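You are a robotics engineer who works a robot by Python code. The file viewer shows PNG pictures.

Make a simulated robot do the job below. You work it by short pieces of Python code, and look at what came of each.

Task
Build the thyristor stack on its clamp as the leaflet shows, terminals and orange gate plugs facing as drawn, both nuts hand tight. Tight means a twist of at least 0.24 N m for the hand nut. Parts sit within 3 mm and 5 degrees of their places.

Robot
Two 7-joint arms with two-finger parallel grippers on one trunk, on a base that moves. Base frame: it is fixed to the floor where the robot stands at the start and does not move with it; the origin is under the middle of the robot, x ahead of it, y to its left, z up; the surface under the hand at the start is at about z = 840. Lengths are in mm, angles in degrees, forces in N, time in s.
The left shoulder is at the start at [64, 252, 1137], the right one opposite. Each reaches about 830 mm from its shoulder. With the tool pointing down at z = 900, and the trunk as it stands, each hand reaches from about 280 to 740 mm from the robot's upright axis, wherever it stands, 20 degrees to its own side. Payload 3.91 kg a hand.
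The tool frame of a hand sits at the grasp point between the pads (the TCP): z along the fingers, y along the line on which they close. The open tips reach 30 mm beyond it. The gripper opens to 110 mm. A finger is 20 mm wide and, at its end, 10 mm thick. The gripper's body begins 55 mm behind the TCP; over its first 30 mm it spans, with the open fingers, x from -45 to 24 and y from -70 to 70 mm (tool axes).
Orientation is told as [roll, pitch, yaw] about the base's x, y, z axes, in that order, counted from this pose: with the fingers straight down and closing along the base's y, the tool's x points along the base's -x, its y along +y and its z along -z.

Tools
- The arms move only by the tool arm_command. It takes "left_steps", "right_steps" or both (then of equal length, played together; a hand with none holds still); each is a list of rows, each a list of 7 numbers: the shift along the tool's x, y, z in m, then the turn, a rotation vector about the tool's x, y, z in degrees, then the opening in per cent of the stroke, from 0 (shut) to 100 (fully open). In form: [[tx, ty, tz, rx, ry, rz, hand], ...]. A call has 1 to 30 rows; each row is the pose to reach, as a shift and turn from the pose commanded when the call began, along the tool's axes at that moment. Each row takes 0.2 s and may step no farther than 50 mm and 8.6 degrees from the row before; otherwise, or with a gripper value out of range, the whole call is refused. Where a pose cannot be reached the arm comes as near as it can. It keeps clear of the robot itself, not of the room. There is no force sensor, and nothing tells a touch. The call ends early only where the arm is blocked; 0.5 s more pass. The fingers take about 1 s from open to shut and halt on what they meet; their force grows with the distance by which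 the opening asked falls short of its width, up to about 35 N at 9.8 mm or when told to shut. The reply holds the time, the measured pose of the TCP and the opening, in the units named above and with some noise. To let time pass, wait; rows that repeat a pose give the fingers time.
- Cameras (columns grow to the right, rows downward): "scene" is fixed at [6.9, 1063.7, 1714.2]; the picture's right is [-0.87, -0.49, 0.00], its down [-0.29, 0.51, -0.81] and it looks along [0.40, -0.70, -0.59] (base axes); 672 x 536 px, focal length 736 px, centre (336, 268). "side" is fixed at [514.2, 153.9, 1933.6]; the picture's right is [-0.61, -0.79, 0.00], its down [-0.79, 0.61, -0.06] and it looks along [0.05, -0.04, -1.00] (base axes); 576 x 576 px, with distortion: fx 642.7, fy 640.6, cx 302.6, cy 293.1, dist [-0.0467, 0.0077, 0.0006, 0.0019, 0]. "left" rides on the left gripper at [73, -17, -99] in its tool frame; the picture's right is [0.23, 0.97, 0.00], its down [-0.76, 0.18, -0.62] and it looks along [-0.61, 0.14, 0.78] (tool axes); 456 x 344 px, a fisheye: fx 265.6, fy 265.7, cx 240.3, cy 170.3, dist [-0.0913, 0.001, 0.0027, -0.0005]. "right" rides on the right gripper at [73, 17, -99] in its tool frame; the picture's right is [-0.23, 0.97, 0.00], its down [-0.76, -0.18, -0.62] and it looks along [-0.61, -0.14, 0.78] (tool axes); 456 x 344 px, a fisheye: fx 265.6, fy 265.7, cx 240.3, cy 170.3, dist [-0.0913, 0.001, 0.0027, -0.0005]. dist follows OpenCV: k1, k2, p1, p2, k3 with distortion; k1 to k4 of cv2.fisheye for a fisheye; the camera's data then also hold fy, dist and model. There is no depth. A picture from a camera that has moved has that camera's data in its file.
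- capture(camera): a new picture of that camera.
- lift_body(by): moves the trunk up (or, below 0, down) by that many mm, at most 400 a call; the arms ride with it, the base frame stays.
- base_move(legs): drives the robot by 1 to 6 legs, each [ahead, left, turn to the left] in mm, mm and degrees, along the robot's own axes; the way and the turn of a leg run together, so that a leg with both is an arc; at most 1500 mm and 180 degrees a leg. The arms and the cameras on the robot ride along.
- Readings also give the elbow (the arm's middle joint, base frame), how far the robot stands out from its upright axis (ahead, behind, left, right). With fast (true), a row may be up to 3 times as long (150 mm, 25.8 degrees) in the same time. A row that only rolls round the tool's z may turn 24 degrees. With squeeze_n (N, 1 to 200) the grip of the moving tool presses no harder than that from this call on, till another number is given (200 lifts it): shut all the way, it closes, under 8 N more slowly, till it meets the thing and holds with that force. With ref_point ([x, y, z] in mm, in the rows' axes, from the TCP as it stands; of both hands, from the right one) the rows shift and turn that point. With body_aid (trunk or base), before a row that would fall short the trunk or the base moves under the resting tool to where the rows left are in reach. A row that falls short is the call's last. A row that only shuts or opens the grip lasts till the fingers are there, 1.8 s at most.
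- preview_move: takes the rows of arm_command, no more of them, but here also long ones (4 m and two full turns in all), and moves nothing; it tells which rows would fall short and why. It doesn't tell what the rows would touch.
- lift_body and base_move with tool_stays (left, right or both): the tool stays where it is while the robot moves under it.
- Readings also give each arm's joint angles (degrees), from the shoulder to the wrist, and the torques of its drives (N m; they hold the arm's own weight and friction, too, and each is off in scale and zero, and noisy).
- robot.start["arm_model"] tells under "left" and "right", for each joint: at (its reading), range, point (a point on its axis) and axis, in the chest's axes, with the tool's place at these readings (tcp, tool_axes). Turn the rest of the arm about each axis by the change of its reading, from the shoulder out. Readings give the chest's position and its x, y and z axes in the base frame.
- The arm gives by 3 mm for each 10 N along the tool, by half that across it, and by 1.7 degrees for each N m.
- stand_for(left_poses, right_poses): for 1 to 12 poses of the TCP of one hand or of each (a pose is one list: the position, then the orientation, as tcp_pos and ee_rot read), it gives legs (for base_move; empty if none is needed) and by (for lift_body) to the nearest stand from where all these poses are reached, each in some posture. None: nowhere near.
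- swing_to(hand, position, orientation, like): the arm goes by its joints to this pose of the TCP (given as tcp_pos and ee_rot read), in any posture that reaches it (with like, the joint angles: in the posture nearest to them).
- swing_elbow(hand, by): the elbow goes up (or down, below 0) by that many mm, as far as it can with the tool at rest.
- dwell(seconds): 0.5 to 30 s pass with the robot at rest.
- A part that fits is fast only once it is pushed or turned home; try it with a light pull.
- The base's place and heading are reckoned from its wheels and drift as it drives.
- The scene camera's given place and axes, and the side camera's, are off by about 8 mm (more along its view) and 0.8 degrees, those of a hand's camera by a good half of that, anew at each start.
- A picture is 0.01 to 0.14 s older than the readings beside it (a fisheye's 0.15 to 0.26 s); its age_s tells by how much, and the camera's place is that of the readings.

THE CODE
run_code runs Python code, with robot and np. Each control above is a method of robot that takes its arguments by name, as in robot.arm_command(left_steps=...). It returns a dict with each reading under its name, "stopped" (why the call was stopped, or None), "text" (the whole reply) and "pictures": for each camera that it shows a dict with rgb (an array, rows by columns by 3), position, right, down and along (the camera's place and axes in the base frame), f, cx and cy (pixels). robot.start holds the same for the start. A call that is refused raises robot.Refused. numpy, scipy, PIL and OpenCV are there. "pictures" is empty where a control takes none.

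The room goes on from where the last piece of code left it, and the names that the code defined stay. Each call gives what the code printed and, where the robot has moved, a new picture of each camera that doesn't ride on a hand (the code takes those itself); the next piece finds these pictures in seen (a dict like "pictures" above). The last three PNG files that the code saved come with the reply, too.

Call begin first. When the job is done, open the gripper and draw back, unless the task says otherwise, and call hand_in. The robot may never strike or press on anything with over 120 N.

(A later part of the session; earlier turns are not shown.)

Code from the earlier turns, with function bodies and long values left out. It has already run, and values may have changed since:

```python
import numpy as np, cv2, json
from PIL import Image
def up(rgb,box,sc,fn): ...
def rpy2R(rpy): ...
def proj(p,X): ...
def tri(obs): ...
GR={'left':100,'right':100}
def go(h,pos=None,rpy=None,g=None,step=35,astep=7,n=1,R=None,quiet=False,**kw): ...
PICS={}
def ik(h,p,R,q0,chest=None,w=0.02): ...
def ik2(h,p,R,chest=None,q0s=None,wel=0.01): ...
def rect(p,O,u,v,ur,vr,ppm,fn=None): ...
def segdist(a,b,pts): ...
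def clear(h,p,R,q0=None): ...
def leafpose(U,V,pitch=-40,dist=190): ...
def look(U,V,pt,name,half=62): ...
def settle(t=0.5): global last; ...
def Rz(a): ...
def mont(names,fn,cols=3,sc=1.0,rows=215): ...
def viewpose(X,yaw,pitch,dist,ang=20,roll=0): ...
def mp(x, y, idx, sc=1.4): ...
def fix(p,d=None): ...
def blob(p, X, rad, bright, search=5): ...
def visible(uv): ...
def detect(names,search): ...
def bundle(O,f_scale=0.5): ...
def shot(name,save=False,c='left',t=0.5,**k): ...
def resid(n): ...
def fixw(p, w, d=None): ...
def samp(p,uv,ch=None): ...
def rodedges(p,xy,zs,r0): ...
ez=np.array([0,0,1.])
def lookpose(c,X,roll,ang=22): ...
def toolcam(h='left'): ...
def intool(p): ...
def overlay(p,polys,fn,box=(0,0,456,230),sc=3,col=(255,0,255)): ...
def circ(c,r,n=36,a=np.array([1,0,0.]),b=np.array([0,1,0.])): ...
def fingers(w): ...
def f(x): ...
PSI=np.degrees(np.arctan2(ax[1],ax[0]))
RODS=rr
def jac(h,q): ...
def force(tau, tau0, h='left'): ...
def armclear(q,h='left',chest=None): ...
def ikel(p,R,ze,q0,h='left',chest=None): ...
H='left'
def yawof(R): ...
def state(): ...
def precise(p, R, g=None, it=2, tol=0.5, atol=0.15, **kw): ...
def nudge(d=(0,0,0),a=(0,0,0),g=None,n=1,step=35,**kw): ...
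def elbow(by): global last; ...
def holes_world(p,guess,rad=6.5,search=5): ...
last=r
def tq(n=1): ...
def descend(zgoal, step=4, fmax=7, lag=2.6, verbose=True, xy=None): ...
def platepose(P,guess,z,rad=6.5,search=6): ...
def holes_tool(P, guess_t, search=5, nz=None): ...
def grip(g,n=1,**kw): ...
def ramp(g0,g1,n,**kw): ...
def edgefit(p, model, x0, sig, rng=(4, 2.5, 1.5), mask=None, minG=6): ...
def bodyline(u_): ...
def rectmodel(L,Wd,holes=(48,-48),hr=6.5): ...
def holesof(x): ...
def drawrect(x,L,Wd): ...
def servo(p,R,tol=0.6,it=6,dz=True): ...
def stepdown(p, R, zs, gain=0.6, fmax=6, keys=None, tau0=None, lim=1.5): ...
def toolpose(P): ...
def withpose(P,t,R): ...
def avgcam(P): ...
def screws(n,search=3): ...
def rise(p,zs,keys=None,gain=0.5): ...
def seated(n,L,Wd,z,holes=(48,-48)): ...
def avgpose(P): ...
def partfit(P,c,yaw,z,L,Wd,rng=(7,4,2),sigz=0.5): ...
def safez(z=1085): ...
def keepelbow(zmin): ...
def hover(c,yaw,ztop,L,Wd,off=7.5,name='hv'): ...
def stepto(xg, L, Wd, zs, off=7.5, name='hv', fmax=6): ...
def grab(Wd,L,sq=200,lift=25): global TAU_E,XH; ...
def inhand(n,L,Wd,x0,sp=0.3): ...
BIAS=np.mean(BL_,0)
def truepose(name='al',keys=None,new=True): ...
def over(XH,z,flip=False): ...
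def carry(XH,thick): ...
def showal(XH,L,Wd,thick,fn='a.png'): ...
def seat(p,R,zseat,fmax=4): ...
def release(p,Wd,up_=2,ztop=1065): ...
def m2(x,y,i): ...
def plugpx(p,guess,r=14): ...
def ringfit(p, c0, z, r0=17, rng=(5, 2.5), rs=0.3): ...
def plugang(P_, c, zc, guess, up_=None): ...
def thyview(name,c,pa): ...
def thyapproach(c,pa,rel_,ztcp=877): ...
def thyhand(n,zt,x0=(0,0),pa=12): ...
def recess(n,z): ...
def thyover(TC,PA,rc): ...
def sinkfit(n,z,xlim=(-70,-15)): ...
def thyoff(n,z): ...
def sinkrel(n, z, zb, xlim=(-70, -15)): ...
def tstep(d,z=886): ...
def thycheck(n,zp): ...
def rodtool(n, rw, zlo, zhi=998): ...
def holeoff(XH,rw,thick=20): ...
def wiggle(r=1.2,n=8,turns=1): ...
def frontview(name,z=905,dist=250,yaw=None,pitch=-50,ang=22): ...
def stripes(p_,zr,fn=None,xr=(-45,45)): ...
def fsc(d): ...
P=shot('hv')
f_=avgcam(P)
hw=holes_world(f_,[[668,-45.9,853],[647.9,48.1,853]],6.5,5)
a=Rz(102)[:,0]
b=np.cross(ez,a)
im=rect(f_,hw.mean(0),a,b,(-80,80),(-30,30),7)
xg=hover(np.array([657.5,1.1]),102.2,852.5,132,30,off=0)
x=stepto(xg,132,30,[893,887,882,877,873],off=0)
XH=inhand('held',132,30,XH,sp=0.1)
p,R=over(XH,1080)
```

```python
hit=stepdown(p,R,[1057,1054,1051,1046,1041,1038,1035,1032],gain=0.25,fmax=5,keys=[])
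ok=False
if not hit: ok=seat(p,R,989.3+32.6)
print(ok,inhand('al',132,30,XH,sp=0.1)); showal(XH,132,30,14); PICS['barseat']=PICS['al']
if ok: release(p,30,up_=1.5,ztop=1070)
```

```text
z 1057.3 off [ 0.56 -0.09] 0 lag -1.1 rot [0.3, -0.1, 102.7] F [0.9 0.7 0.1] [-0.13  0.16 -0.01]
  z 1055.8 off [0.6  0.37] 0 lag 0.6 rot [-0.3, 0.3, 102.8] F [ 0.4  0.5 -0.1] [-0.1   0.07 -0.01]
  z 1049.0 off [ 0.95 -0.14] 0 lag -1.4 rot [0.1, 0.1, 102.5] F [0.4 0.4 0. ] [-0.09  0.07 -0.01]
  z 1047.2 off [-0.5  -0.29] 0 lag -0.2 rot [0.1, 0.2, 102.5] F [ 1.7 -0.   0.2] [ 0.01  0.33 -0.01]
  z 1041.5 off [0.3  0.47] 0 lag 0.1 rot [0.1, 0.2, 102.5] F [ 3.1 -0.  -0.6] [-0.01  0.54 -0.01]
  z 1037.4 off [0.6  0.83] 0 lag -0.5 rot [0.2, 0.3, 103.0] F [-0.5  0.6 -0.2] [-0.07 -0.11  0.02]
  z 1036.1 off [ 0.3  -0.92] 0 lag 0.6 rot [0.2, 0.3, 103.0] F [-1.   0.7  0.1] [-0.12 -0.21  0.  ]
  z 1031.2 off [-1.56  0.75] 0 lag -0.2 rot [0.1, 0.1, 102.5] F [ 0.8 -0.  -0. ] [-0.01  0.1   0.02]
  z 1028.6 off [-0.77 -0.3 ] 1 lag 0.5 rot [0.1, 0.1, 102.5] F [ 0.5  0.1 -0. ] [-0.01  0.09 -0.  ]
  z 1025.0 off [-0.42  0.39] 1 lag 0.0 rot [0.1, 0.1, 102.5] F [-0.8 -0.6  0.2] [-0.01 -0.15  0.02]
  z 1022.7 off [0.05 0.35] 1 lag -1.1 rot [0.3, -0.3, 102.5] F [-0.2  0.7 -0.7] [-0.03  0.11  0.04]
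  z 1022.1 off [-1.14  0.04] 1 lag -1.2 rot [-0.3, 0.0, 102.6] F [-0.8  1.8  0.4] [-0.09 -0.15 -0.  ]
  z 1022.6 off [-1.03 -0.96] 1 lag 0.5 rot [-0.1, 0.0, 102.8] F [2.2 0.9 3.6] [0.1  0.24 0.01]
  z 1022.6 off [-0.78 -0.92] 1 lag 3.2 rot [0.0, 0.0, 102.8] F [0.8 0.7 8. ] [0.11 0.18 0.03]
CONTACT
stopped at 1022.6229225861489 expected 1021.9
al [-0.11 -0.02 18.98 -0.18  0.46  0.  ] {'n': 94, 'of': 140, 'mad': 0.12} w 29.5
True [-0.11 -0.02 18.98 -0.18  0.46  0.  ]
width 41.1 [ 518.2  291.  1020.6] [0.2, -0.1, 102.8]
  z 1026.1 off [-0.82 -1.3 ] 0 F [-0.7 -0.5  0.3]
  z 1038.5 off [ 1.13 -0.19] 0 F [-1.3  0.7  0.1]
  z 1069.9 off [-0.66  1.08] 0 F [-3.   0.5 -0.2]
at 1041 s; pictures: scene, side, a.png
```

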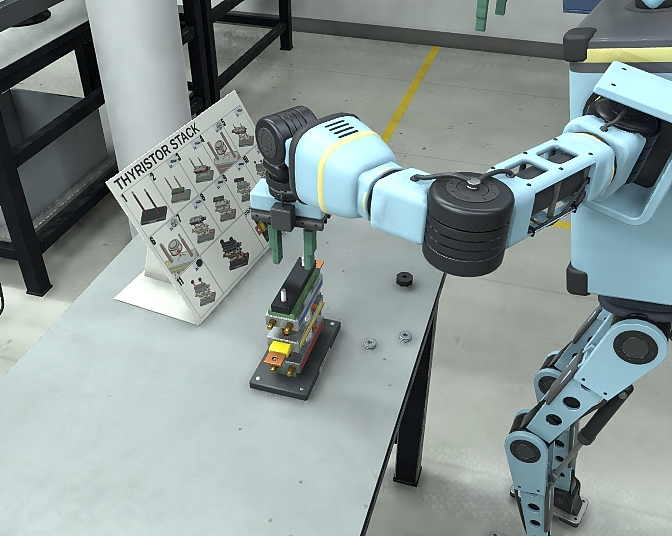

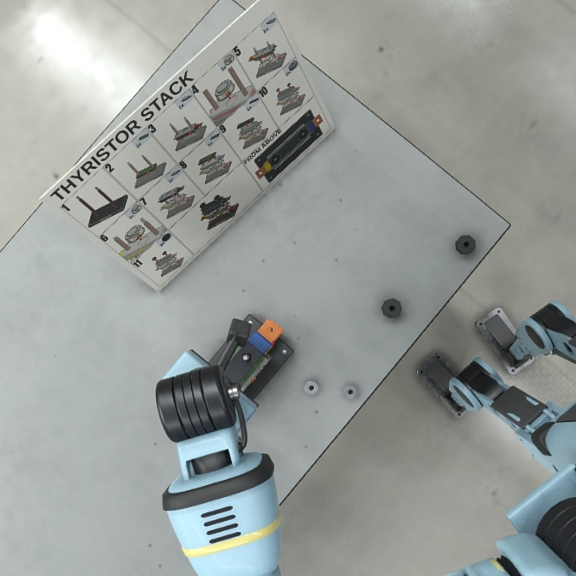

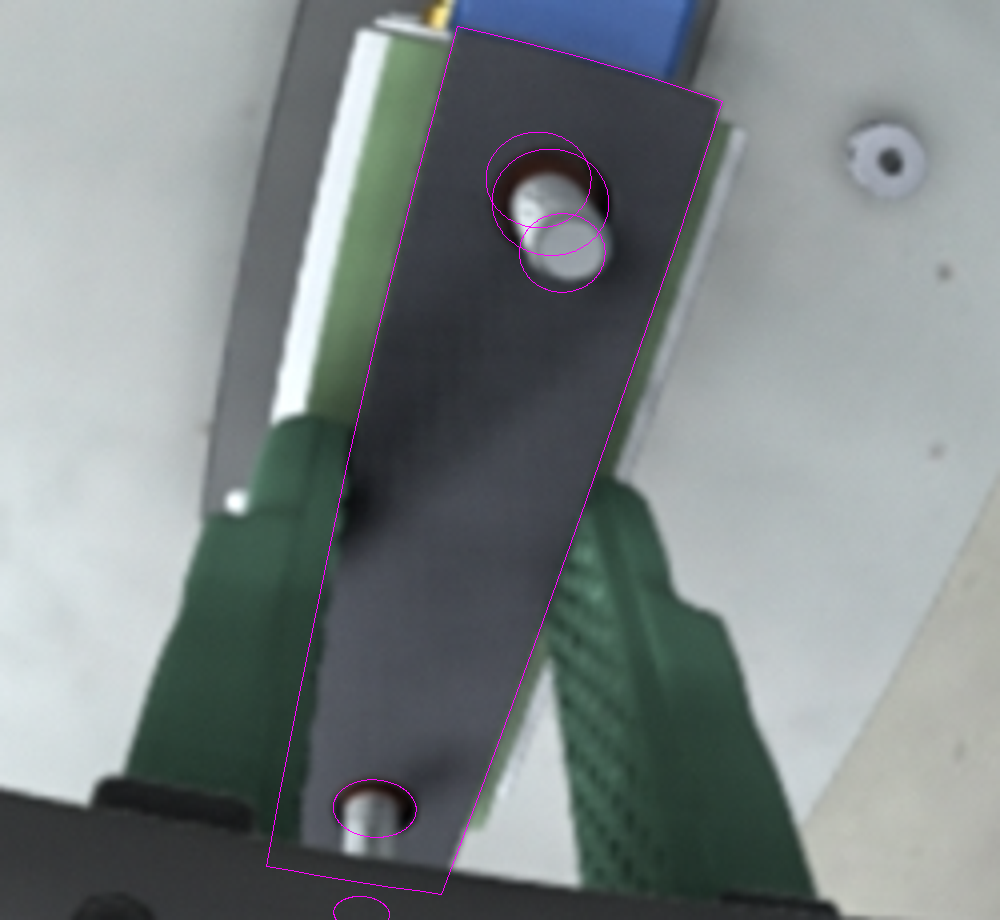

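```python
SR=np.r_[RODS[1],0]; SL=np.r_[RODS[0],0]
REF=[]
for nm,S0,dx,z,yaw in [('refR0',SR,0,1060,PSI),('refR1',SR,-50,1060,PSI),('refL1',SL,-50,1060,PSI),('refL0',SL,0,1060,PSI),('refL2',SL,0,1060,PSI+90),('refR2',SR,0,1060,PSI+90),('refR3',SR,0,1060,PSI-90),('refL3',SL,0,1060,PSI-90)]:
    R=rpy2R([0,0,yaw]); 
    if nm=='refR3': go(H,None,[0,0,PSI],quiet=True)
    go(H,S0+R@[dx,0,0]+[0,0,z+8],R=R,g=35,quiet=True); nudge((0,0,-8)); shot(nm); REF.append(nm)
mont(REF,'a.png',2,1.4)
go(H,[430,200,1080],[0,0,12],quiet=True)
WV=[('wa',[440,205,905],12),('wb',[385,200,905],12),('wc',[376,157,905],12),('wd',[376,157,905],102),('we',[421,205,905],102)]
go(H,[420,200,1000],quiet=True)
for nm,p_,yaw in WV:
    print(clear('left',np.array(p_,float),rpy2R([0,0,yaw]))[0])
```

```text
{'ik': 0, 'upper': 285, 'fore': 42, 'wr': 22, 'cam': 137}
{'ik': 0, 'upper': 323, 'fore': 89, 'wr': 75, 'cam': 190}
{'ik': 0, 'upper': 297, 'fore': 112, 'wr': 101, 'cam': 215}
{'ik': 0, 'upper': 297, 'fore': 112, 'wr': 101, 'cam': 162}
{'ik': 0, 'upper': 299, 'fore': 57, 'wr': 39, 'cam': 96}
at 1072 s; pictures: scene, side, a.png
```

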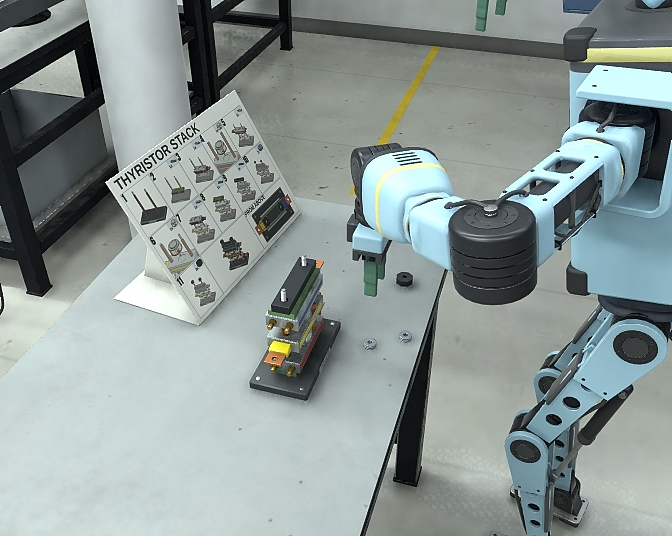

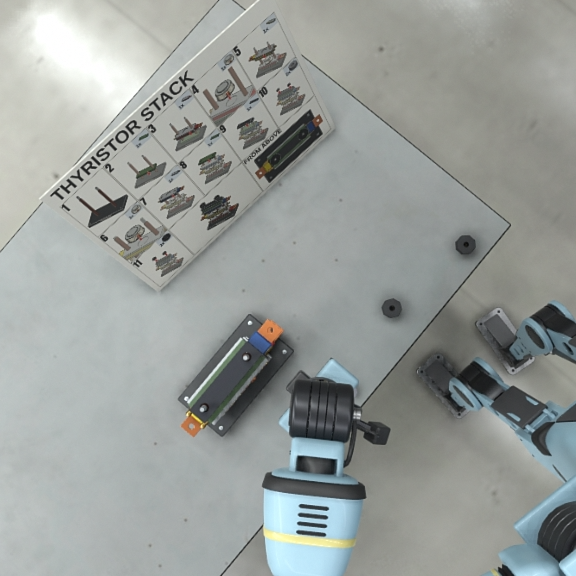

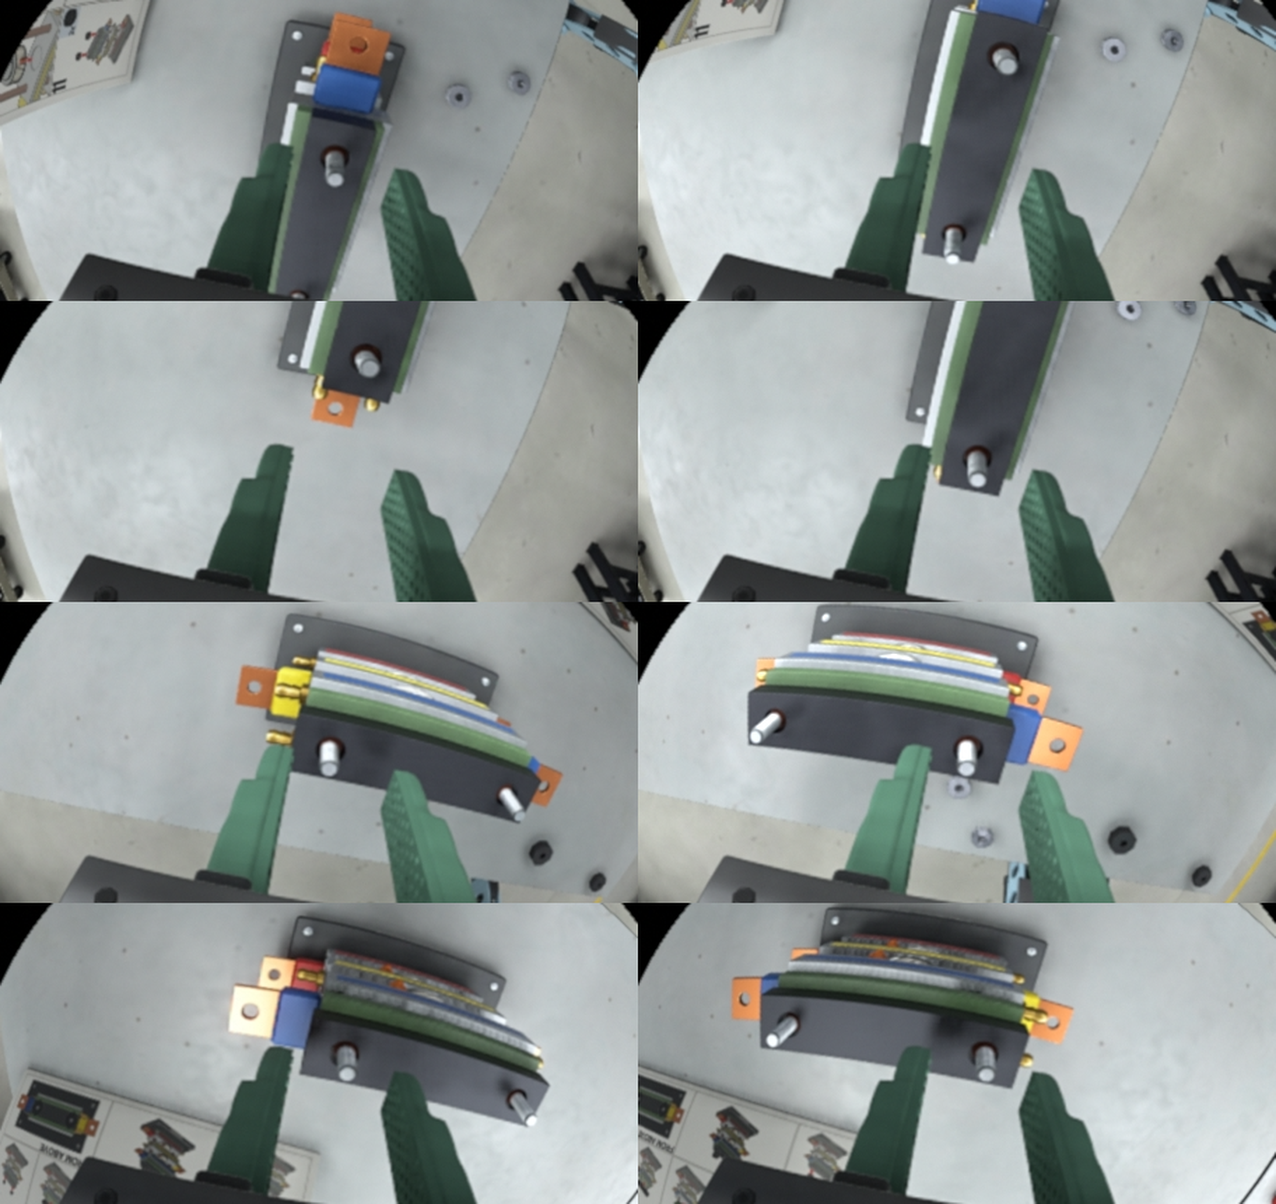

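```python
import inspect
p=shot('w0',True)
state()
```

```text
clr 155 elbow [182.6, 382.6, 1236.5] chest z 1250.4
at 1072 s; pictures: scene, side, w0.png
```

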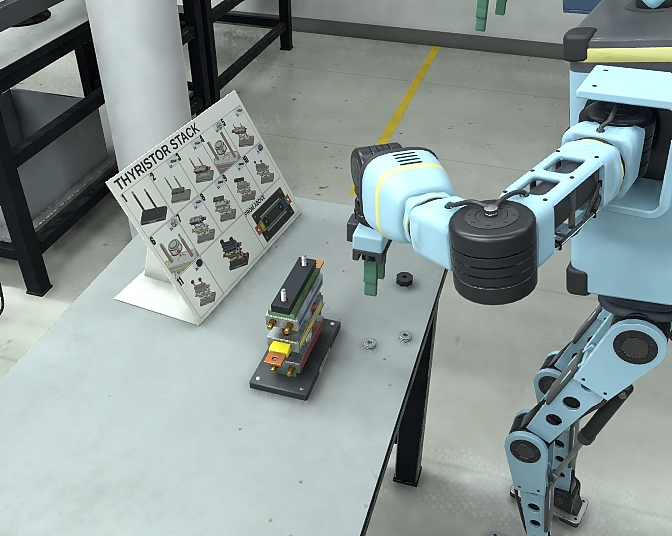

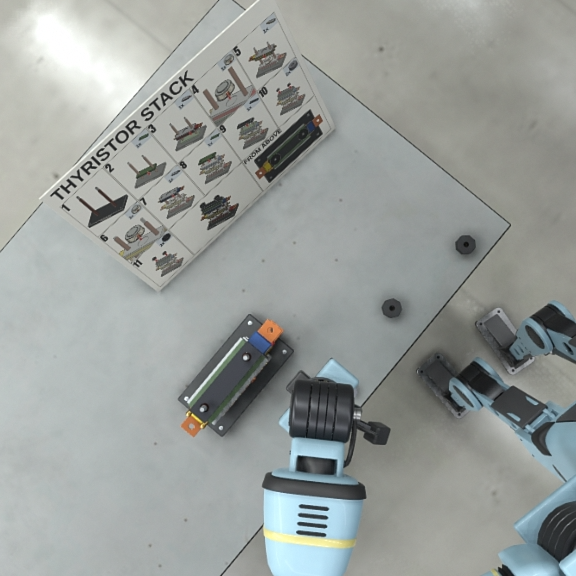

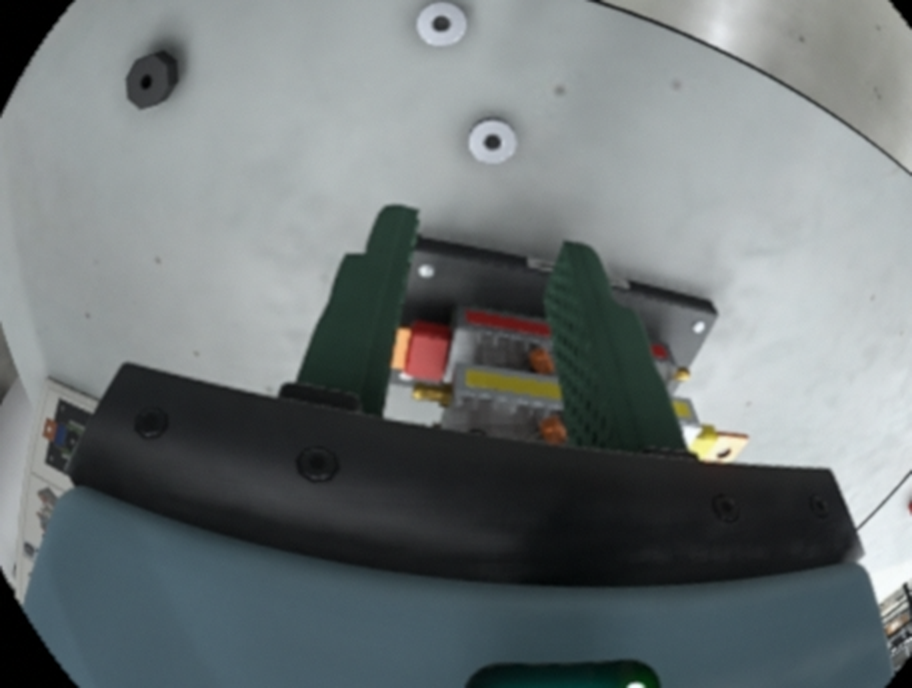

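```python
go(H,(400,200,960),[0,0,12],g=40,quiet=True); 
go(H,(405,202,908),[0,0,12],quiet=True); shot('wa'); state()
go(H,(376,157,908),[0,0,12],quiet=True); shot('wc'); state()
go(H,(370,200,908),[0,0,12],quiet=True); shot('wb'); state()
go(H,(376,157,912),[0,0,12],quiet=True);go(H,(376,157,912),[0,0,80],quiet=True); shot('wd'); state()
mont(['wa','wb','wc','wd'],'m.png',2,2)
```

```text
clr 101 elbow [191.1, 381.5, 1219.7] chest z 1250.4
clr 144 elbow [197.9, 378.8, 1212.9] chest z 1250.4
clr 133 elbow [163.7, 387.4, 1226.1] chest z 1250.4
clr 144 elbow [196.7, 379.7, 1213.5] chest z 1251.1
at 1081 s; pictures: scene, side, m.png
```

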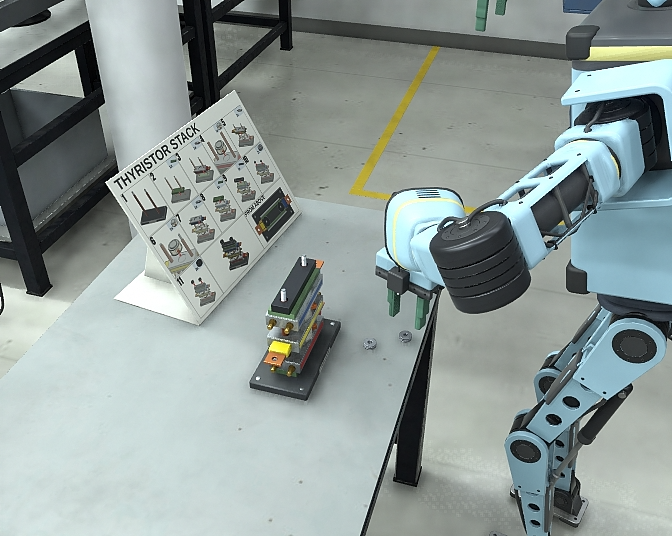

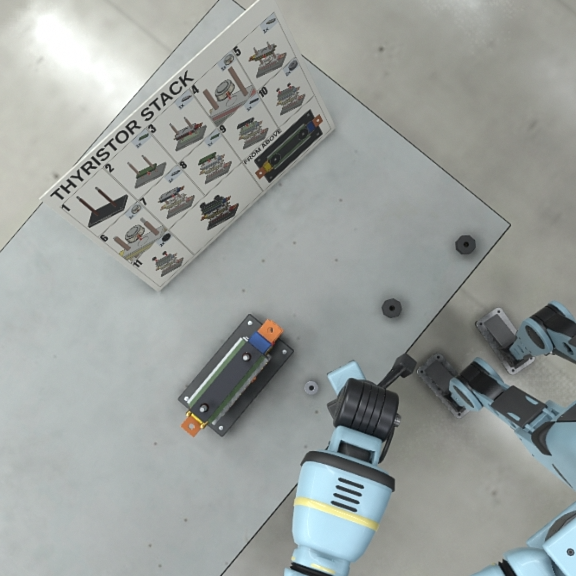

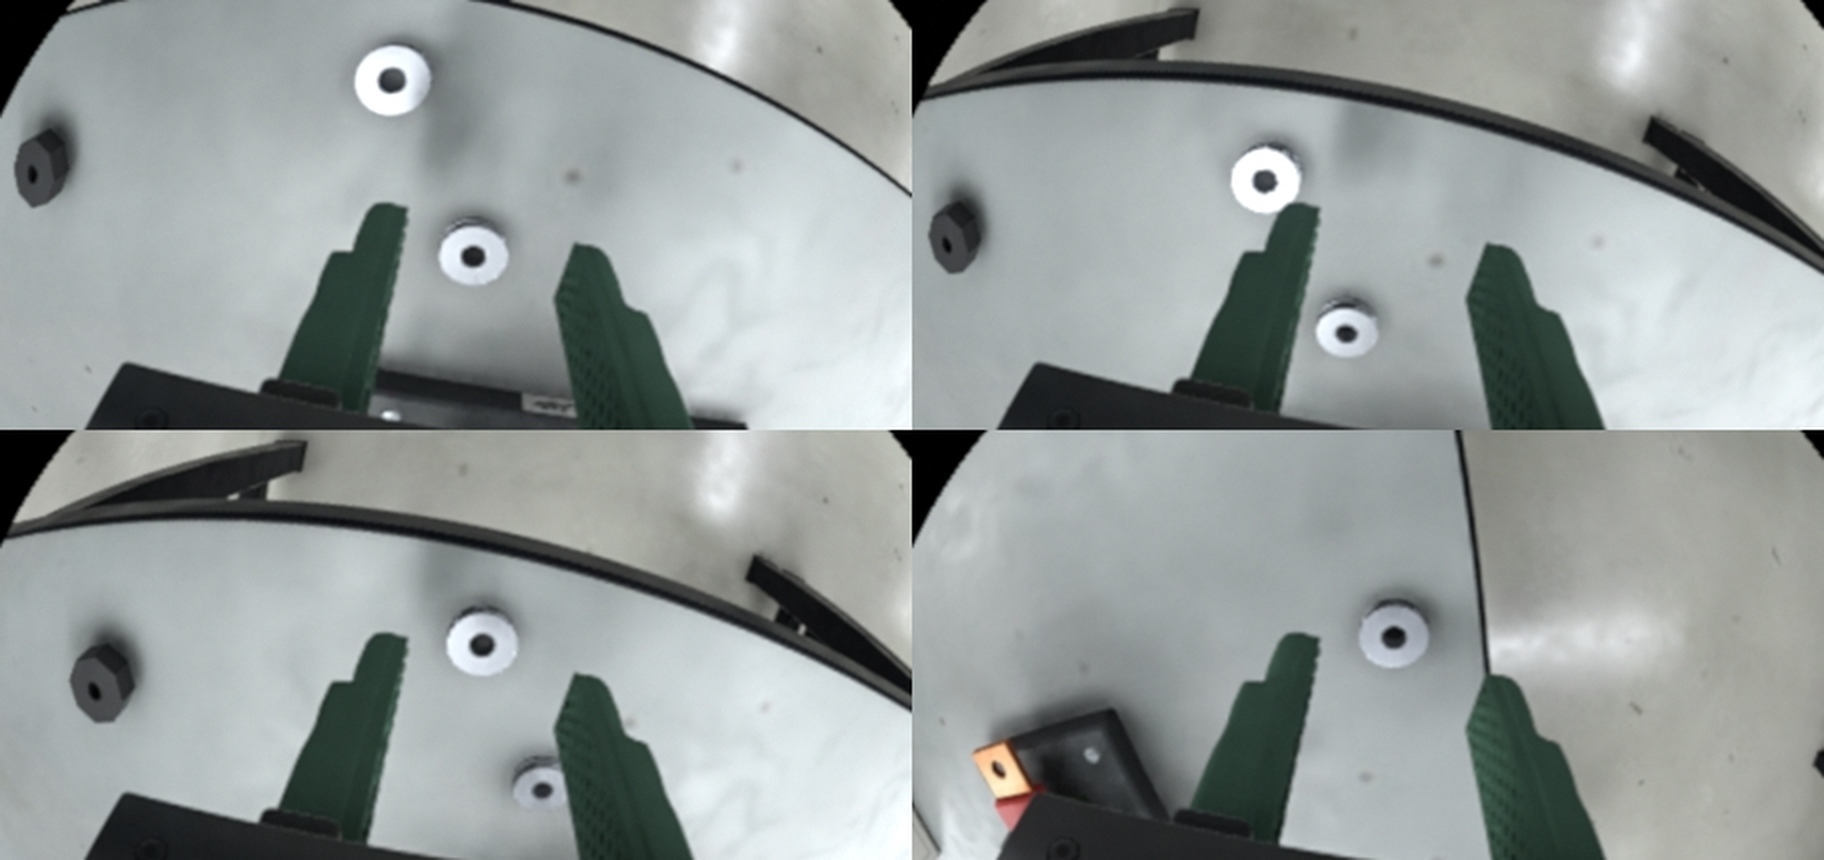

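```python
from PIL import Image
def crop(name,X,half=30,sc=8):
    P=PICS[name]; uv=proj(P,np.array(X,float)); u0,v0=int(round(uv[0]))-half,int(round(uv[1]))-half
    a=np.pad(np.asarray(P['rgb']),((60,60),(60,60),(0,0)))[v0+60:v0+60+2*half,u0+60:u0+60+2*half]
    return np.asarray(Image.fromarray(a).resize((2*half*sc,2*half*sc),Image.BICUBIC))
W1=np.array([421.7,204.6,848]); W2=np.array([376.1,156.2,848])
ims=[crop('wa',W1),crop('wb',W1),crop('wc',W1),crop('wa',W2),crop('wc',W2),crop('wd',W2)]
Image.fromarray(np.vstack([np.hstack(ims[:3]),np.hstack(ims[3:])])).save('m.png')
def cmodel(z,n=48):
    a=np.linspace(0,2*np.pi,n,endpoint=False); D=np.c_[np.cos(a),np.sin(a),0*a]
    def m(x): return np.r_[np.r_[x[:2],z]+x[2]*D, np.r_[x[:2],z]+x[3]*D[::2]], np.r_[D,-D[::2]]
    return m
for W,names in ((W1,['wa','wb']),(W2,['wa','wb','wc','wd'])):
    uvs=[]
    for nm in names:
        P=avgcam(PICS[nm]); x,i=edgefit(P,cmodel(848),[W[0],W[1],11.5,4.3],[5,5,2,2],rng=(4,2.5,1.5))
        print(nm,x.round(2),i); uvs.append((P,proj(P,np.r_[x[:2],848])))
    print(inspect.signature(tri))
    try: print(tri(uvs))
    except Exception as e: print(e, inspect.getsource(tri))
```

```text
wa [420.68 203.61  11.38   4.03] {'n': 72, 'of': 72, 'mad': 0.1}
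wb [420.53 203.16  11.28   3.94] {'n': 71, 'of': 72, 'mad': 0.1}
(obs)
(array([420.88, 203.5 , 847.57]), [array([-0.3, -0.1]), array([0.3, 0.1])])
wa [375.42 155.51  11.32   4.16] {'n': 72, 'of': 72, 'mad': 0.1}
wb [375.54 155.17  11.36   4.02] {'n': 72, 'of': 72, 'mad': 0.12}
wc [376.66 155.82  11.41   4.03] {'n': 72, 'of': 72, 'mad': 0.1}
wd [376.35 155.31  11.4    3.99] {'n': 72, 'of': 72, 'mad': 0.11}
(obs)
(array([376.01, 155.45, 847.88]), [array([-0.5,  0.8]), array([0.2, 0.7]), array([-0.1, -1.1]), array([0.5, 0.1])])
at 1081 s; pictures: m.png
```

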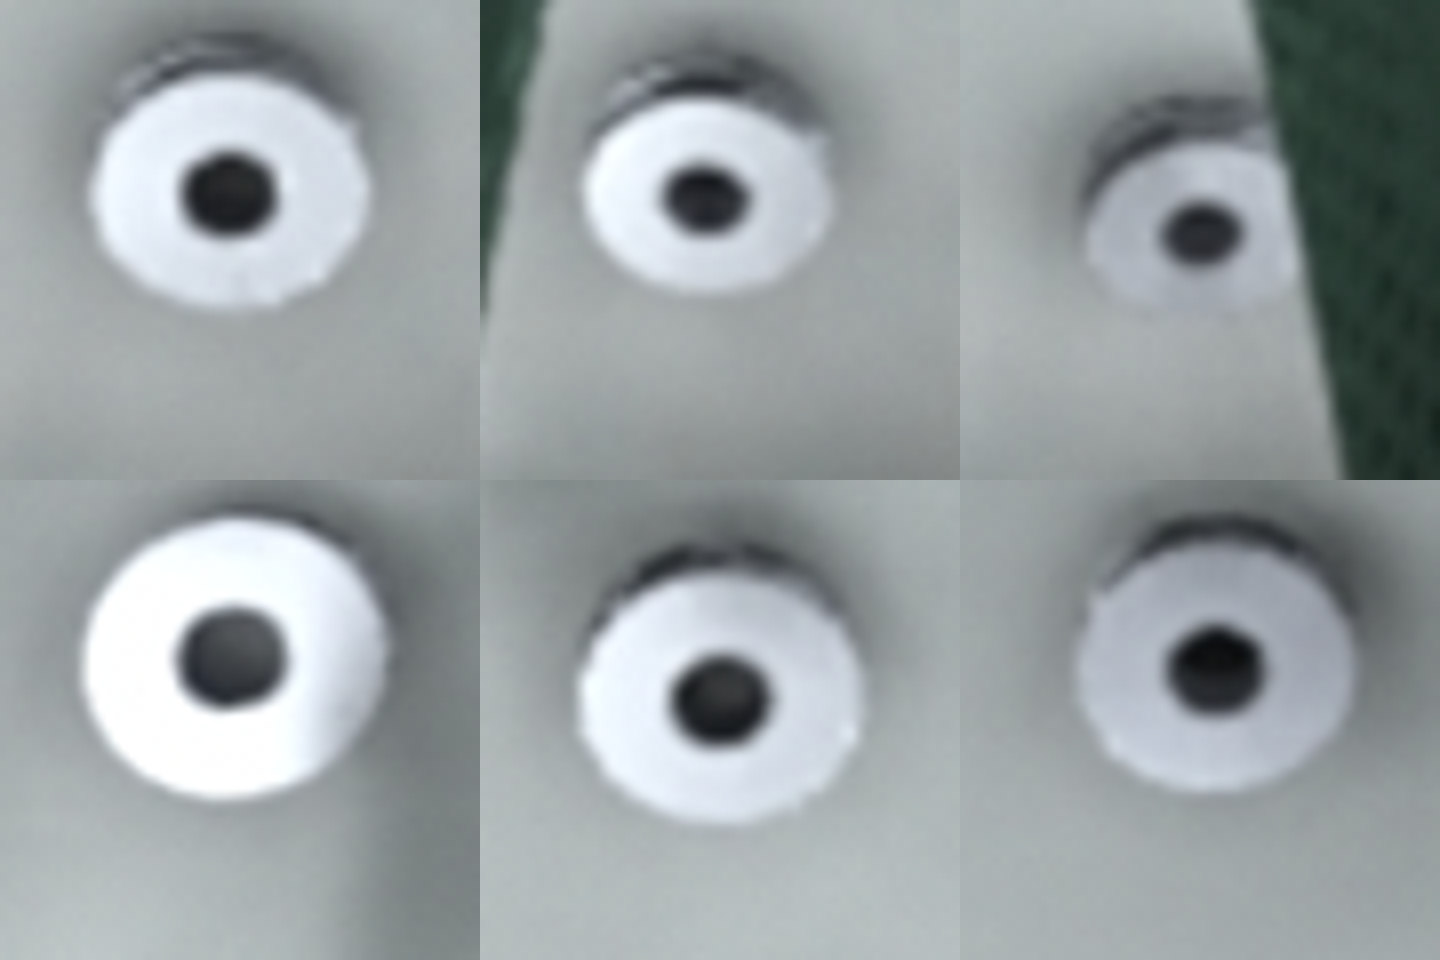

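```python
W1=np.array([420.7,203.5,848]); W2=np.array([376.0,155.45,848])
YW=PSI-90; RW=rpy2R([0,0,YW])
def wtool(P,zt,x0=(0,0),r=(11.4,4.05),sig=(6,6,1,1),rng=(4,2.5,1.5),show=None,mask=None):
    Q=intool(P); x,i=edgefit(Q,cmodel(zt),[x0[0],x0[1],*r],sig,rng=rng,mask=mask)
    if show:
        X,_=cmodel(zt)(x); uv=proj(Q,np.r_[x[:2],zt]); b=(int(uv[0])-45,int(uv[1])-40,int(uv[0])+45,int(uv[1])+40)
        overlay(Q,[np.r_[X[:48],X[:1]],np.r_[X[48:],X[48:49]]],show,b,8)
    return x,i
def onTable(P,W,**k):
    t,Rm=avgpose(P); w=Rm.T@(W-t); x,i=wtool(P,w[2],w[:2],**k); return x,w[2],i,t+Rm@np.r_[x[:2],w[2]]
go(H,(376,157,925),[0,0,YW],quiet=True)
go(H,(W1[0],W1[1],925),R=RW,g=33,quiet=True)
precise((W1[0],W1[1],888),RW); P=shot('hv',True); print(onTable(P,W1,show='o.png')); state()
```

```text
at [421.2 205.  888. ] [0.1, 0.0, 12.6] miss [0.5 1.5 0. ] w 36.0
(array([-1.35, -0.19, 11.39,  4.05]), np.float64(40.29039808109916), {'n': 70, 'of': 72, 'mad': 0.12}, array([422.4 , 204.21, 848.  ]))
clr 79 elbow [206.1, 374.0, 1213.6] chest z 1248.3
at 1088 s; pictures: scene, side, hv.png, o.png
```

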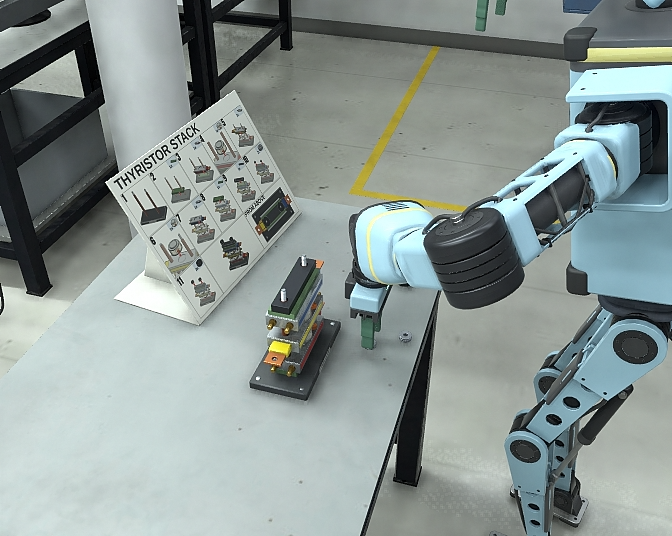

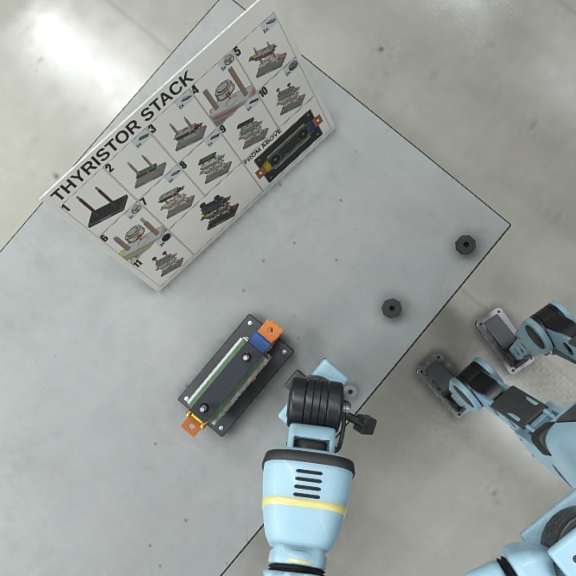

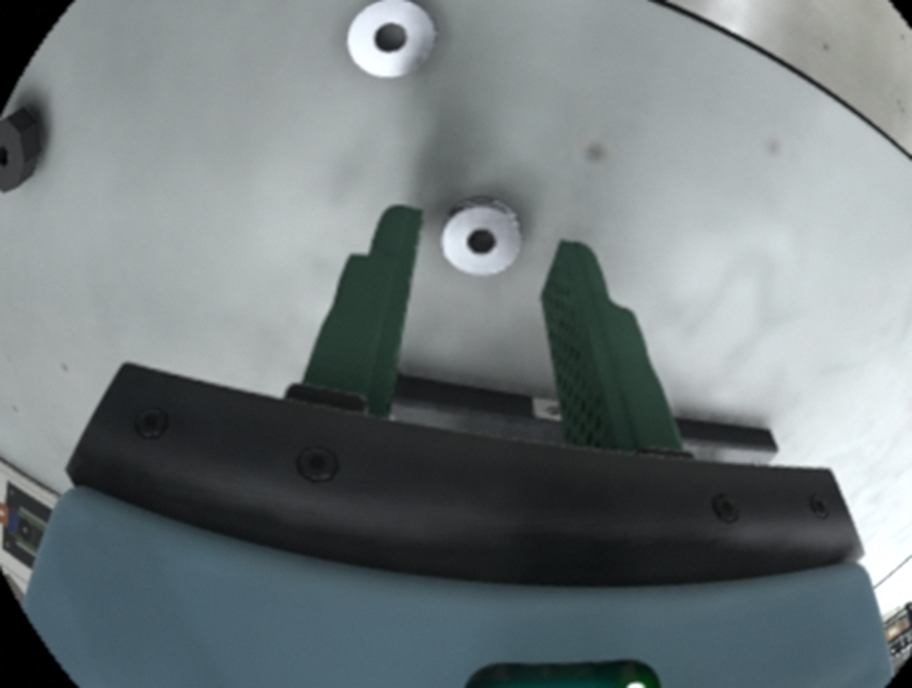

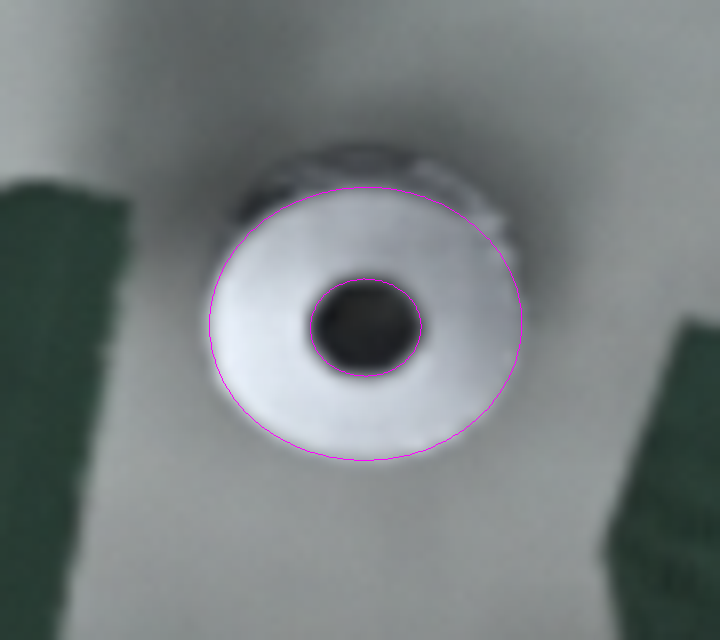

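```python
tau0=tq()
d=RW@np.array([-1.35,-0.19,0]); nudge((d[0],d[1],-10),step=5); P=shot('hv'); x,zt,i,w=onTable(P,W1); print(x,zt,i,w,avgpose(P)[0])
d=RW@np.r_[x[:2],0]*0.8; z=avgpose(P)[0][2]
nudge((d[0],d[1],872.2-z),step=3); P=shot('hv',True); x,zt,i,w=onTable(P,W1,show='o.png'); print(x,zt,i,w,avgpose(P)[0],last['left_ee_rot'],force(tq(),tau0).round(1))
```

```text
[-1.17 -0.32 11.4   4.09] 30.583305503158115 {'n': 71, 'of': 72, 'mad': 0.1} [421.46 203.62 848.  ] [420.35 203.62 878.58]
[-0.38  0.22 11.37  4.08] 25.189768294191676 {'n': 69, 'of': 72, 'mad': 0.17} [421.21 203.53 848.  ] [420.92 203.19 873.19] [0.1, 0.0, 12.6] [ 1.1 -1.3 -0.   0.2  0.2 -0. ]
at 1092 s; pictures: scene, side, hv.png, o.png
```

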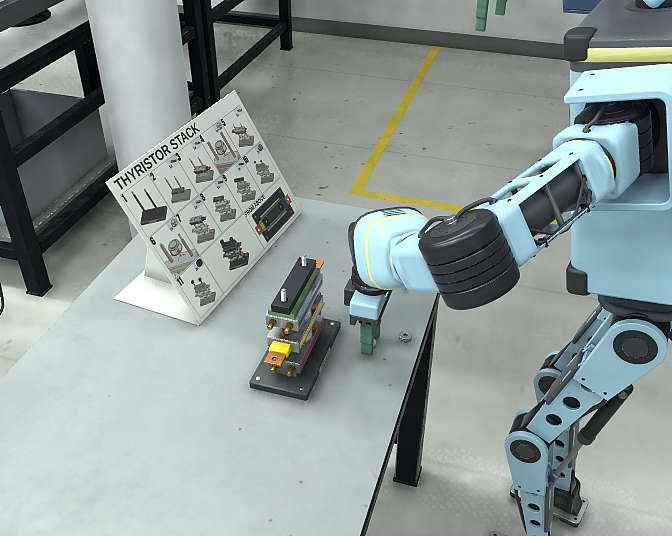

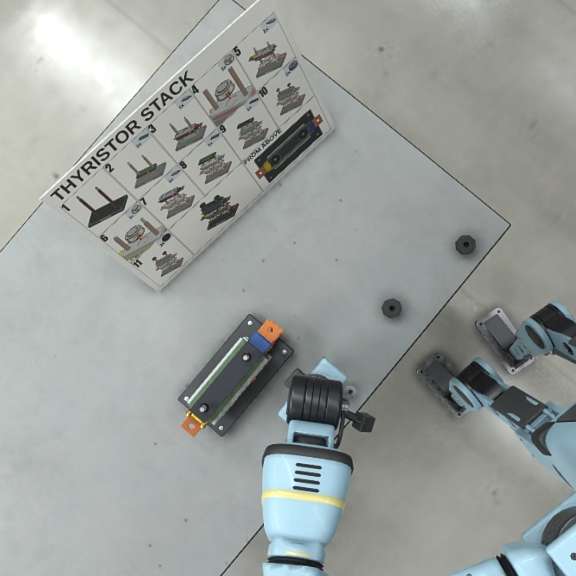

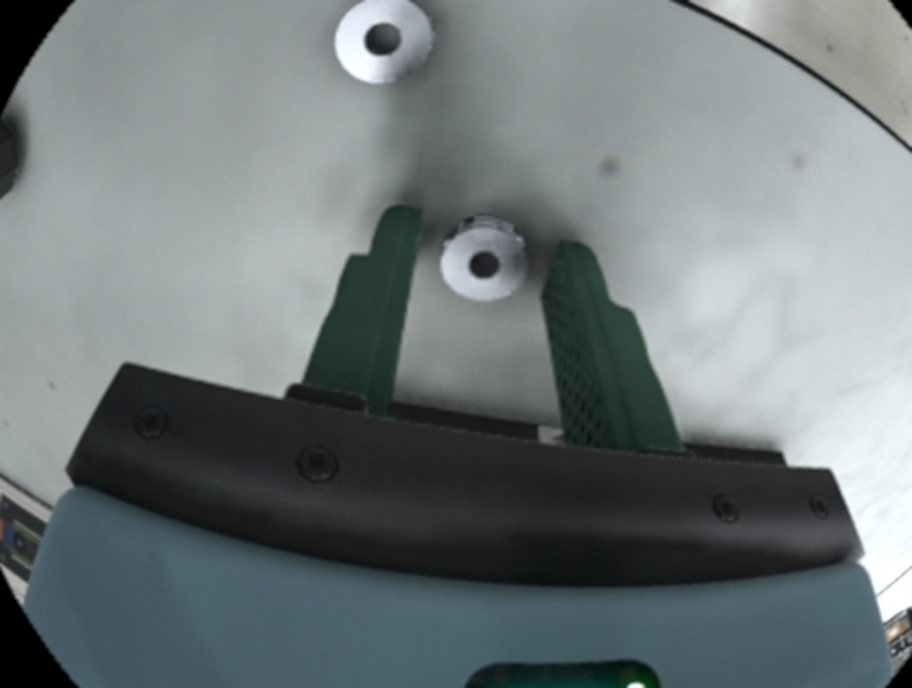

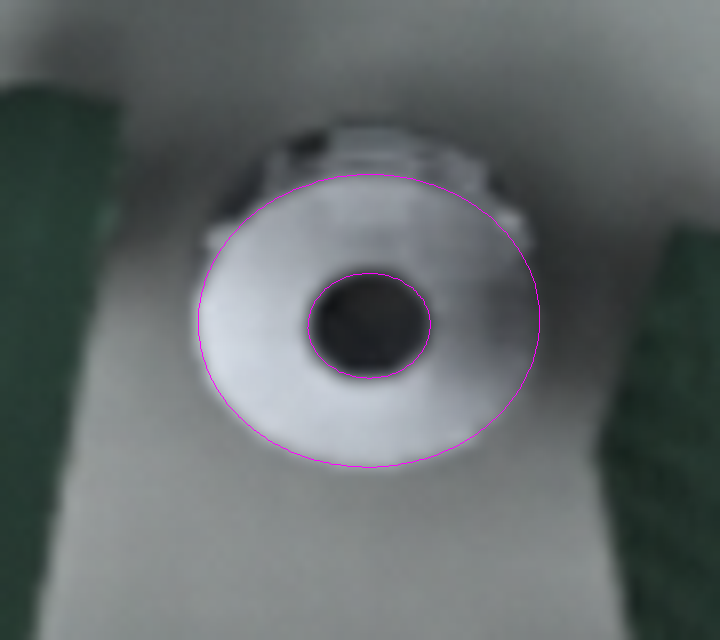

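```python
nudge((0,0,-1.5),n=2); P=shot('hv'); x,zt,i,w=onTable(P,W1); print(x,zt,i,w,avgpose(P)[0],force(tq(),tau0).round(1))
ZS=[avgpose(P)[0][2]]
ramp(GR[H],19,6,squeeze_n=200); grip(0,3); P=shot('held0'); ZS.append(avgpose(P)[0][2]); print('w',last['left_grip_width'],avgpose(P)[0],force(tq(),tau0).round(1))
print(wtool(P,np.mean(ZS)-848))
nudge((0,0,20),step=7); P=shot('held',True); print('w',last['left_grip_width']); print(wtool(P,np.mean(ZS)-848,show='o.png'),ZS)
```

```text
[-0.25  0.19 11.42  4.12] 22.987824019042712 {'n': 72, 'of': 72, 'mad': 0.1} [421.91 204.25 848.  ] [421.72 204.04 870.99] [ 1.3 -2.1 -1.   0.4  0.2  0. ]
width 22.8 [422.1 205.  871.5] [0.1, 0.0, 12.6]
width 21.5 [422.1 205.1 871.4] [0.1, 0.0, 12.6]
w 21.5 [422.06 204.35 870.99] [ 0.8 -1.3 -0.2  0.2  0.2 -0. ]
(array([ 0.16,  0.21, 11.37,  4.12]), {'n': 63, 'of': 72, 'mad': 0.12})
w 21.5
(array([ 0.2 ,  0.26, 11.37,  4.23]), {'n': 65, 'of': 72, 'mad': 0.13}) [np.float64(870.9869671859353), np.float64(870.9868884696632)]
at 1100 s; pictures: scene, side, held.png, o.png
```

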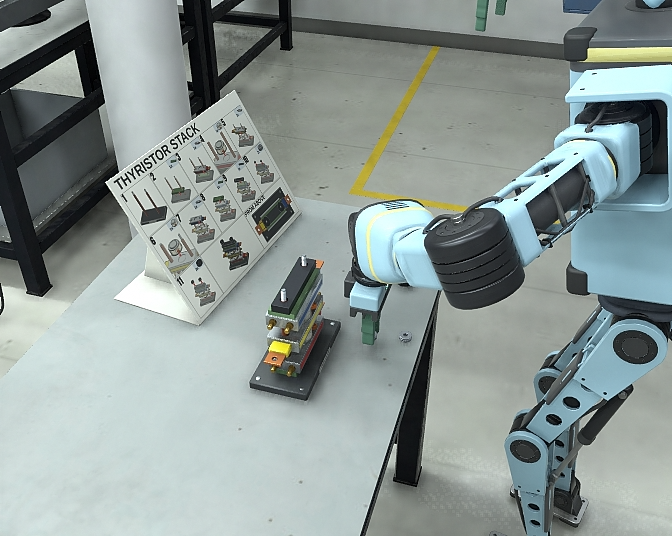

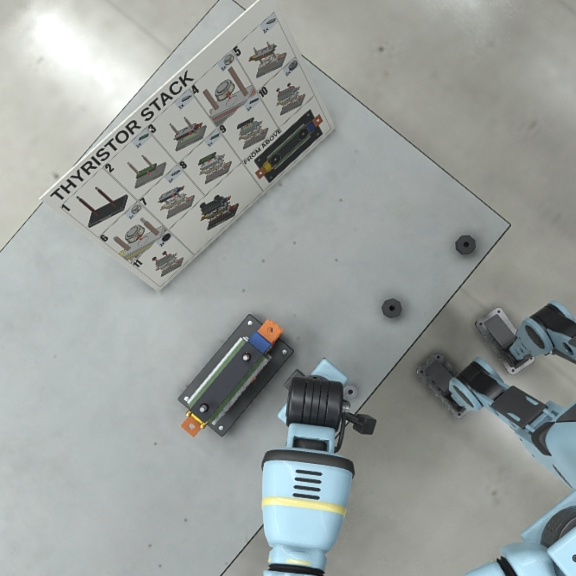

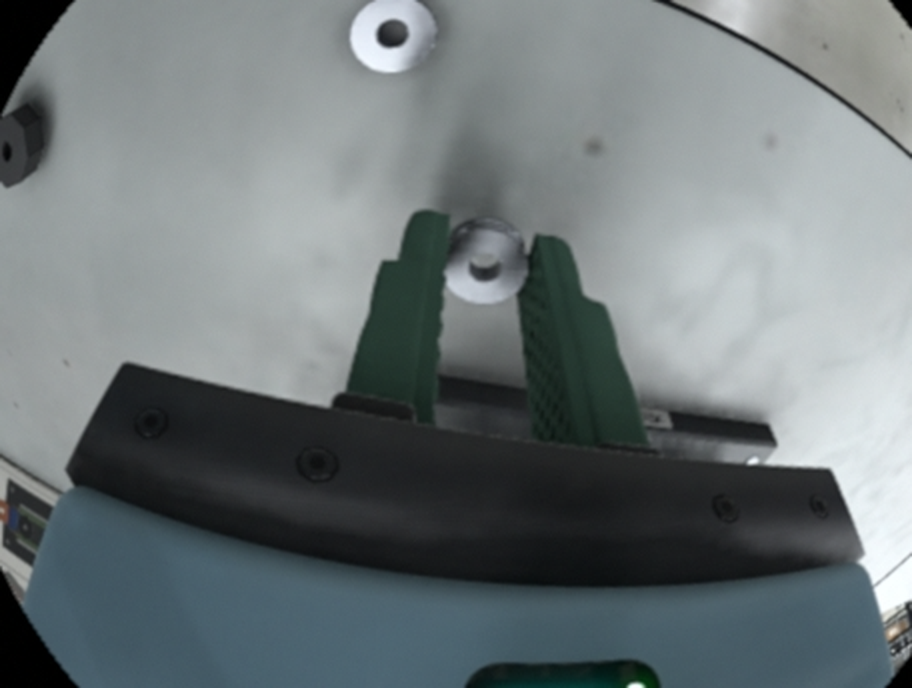

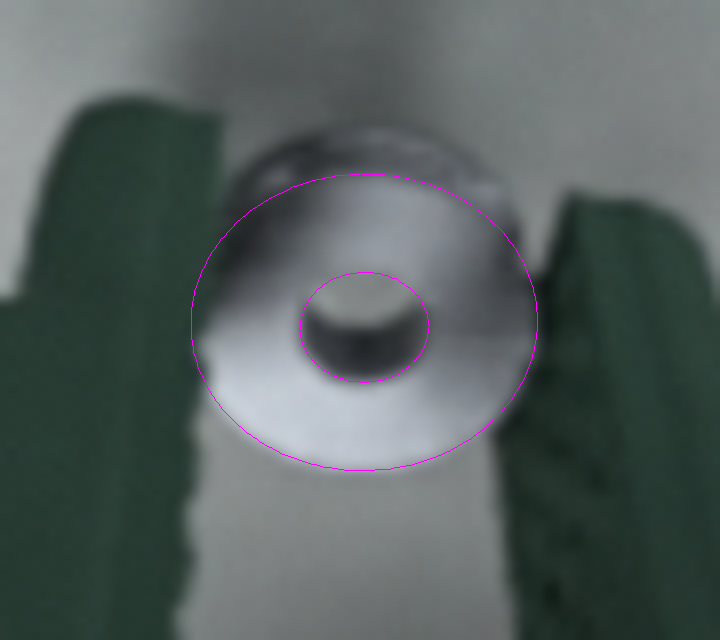

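```python
WT=np.array([0.1,0.26,23.2])
go(H,(420,204,1085),R=RW,quiet=True,step=30); state()
pR=np.r_[SR[:2],0]-RW@np.r_[WT[:2],0]
go(H,(pR[0],pR[1],1085),R=RW,quiet=True,step=25); settle()
precise((pR[0]-BIAS[0],pR[1]-BIAS[1],1066),RW); t,Rm,n=truepose('al'); print(t,t-pR,n); state()
P=PICS['al']; print(wtool(P,WT[2]))
up(P['rgb'],(150,50,330,200),6,'m.png'); up(PICS['refR3']['rgb'],(150,50,330,200),6,'o.png'); shot('al',True)
```

```text
clr 226 elbow [173.8, 382.4, 1248.7] chest z 1248.3
at [ 527.4  244.2 1067. ] [0.1, 0.1, 12.5] miss [-0.74 -0.49  1.  ] w 21.5
[ 527.29  243.07 1067.12] [  -1.21   -1.04 1067.12] 2
clr 185 elbow [247.7, 365.7, 1250.1] chest z 1247.8
(array([ 0.09,  0.22, 11.3 ,  4.2 ]), {'n': 63, 'of': 72, 'mad': 0.29})
at 1108 s; pictures: scene, side, m.png, o.png, al.png
```

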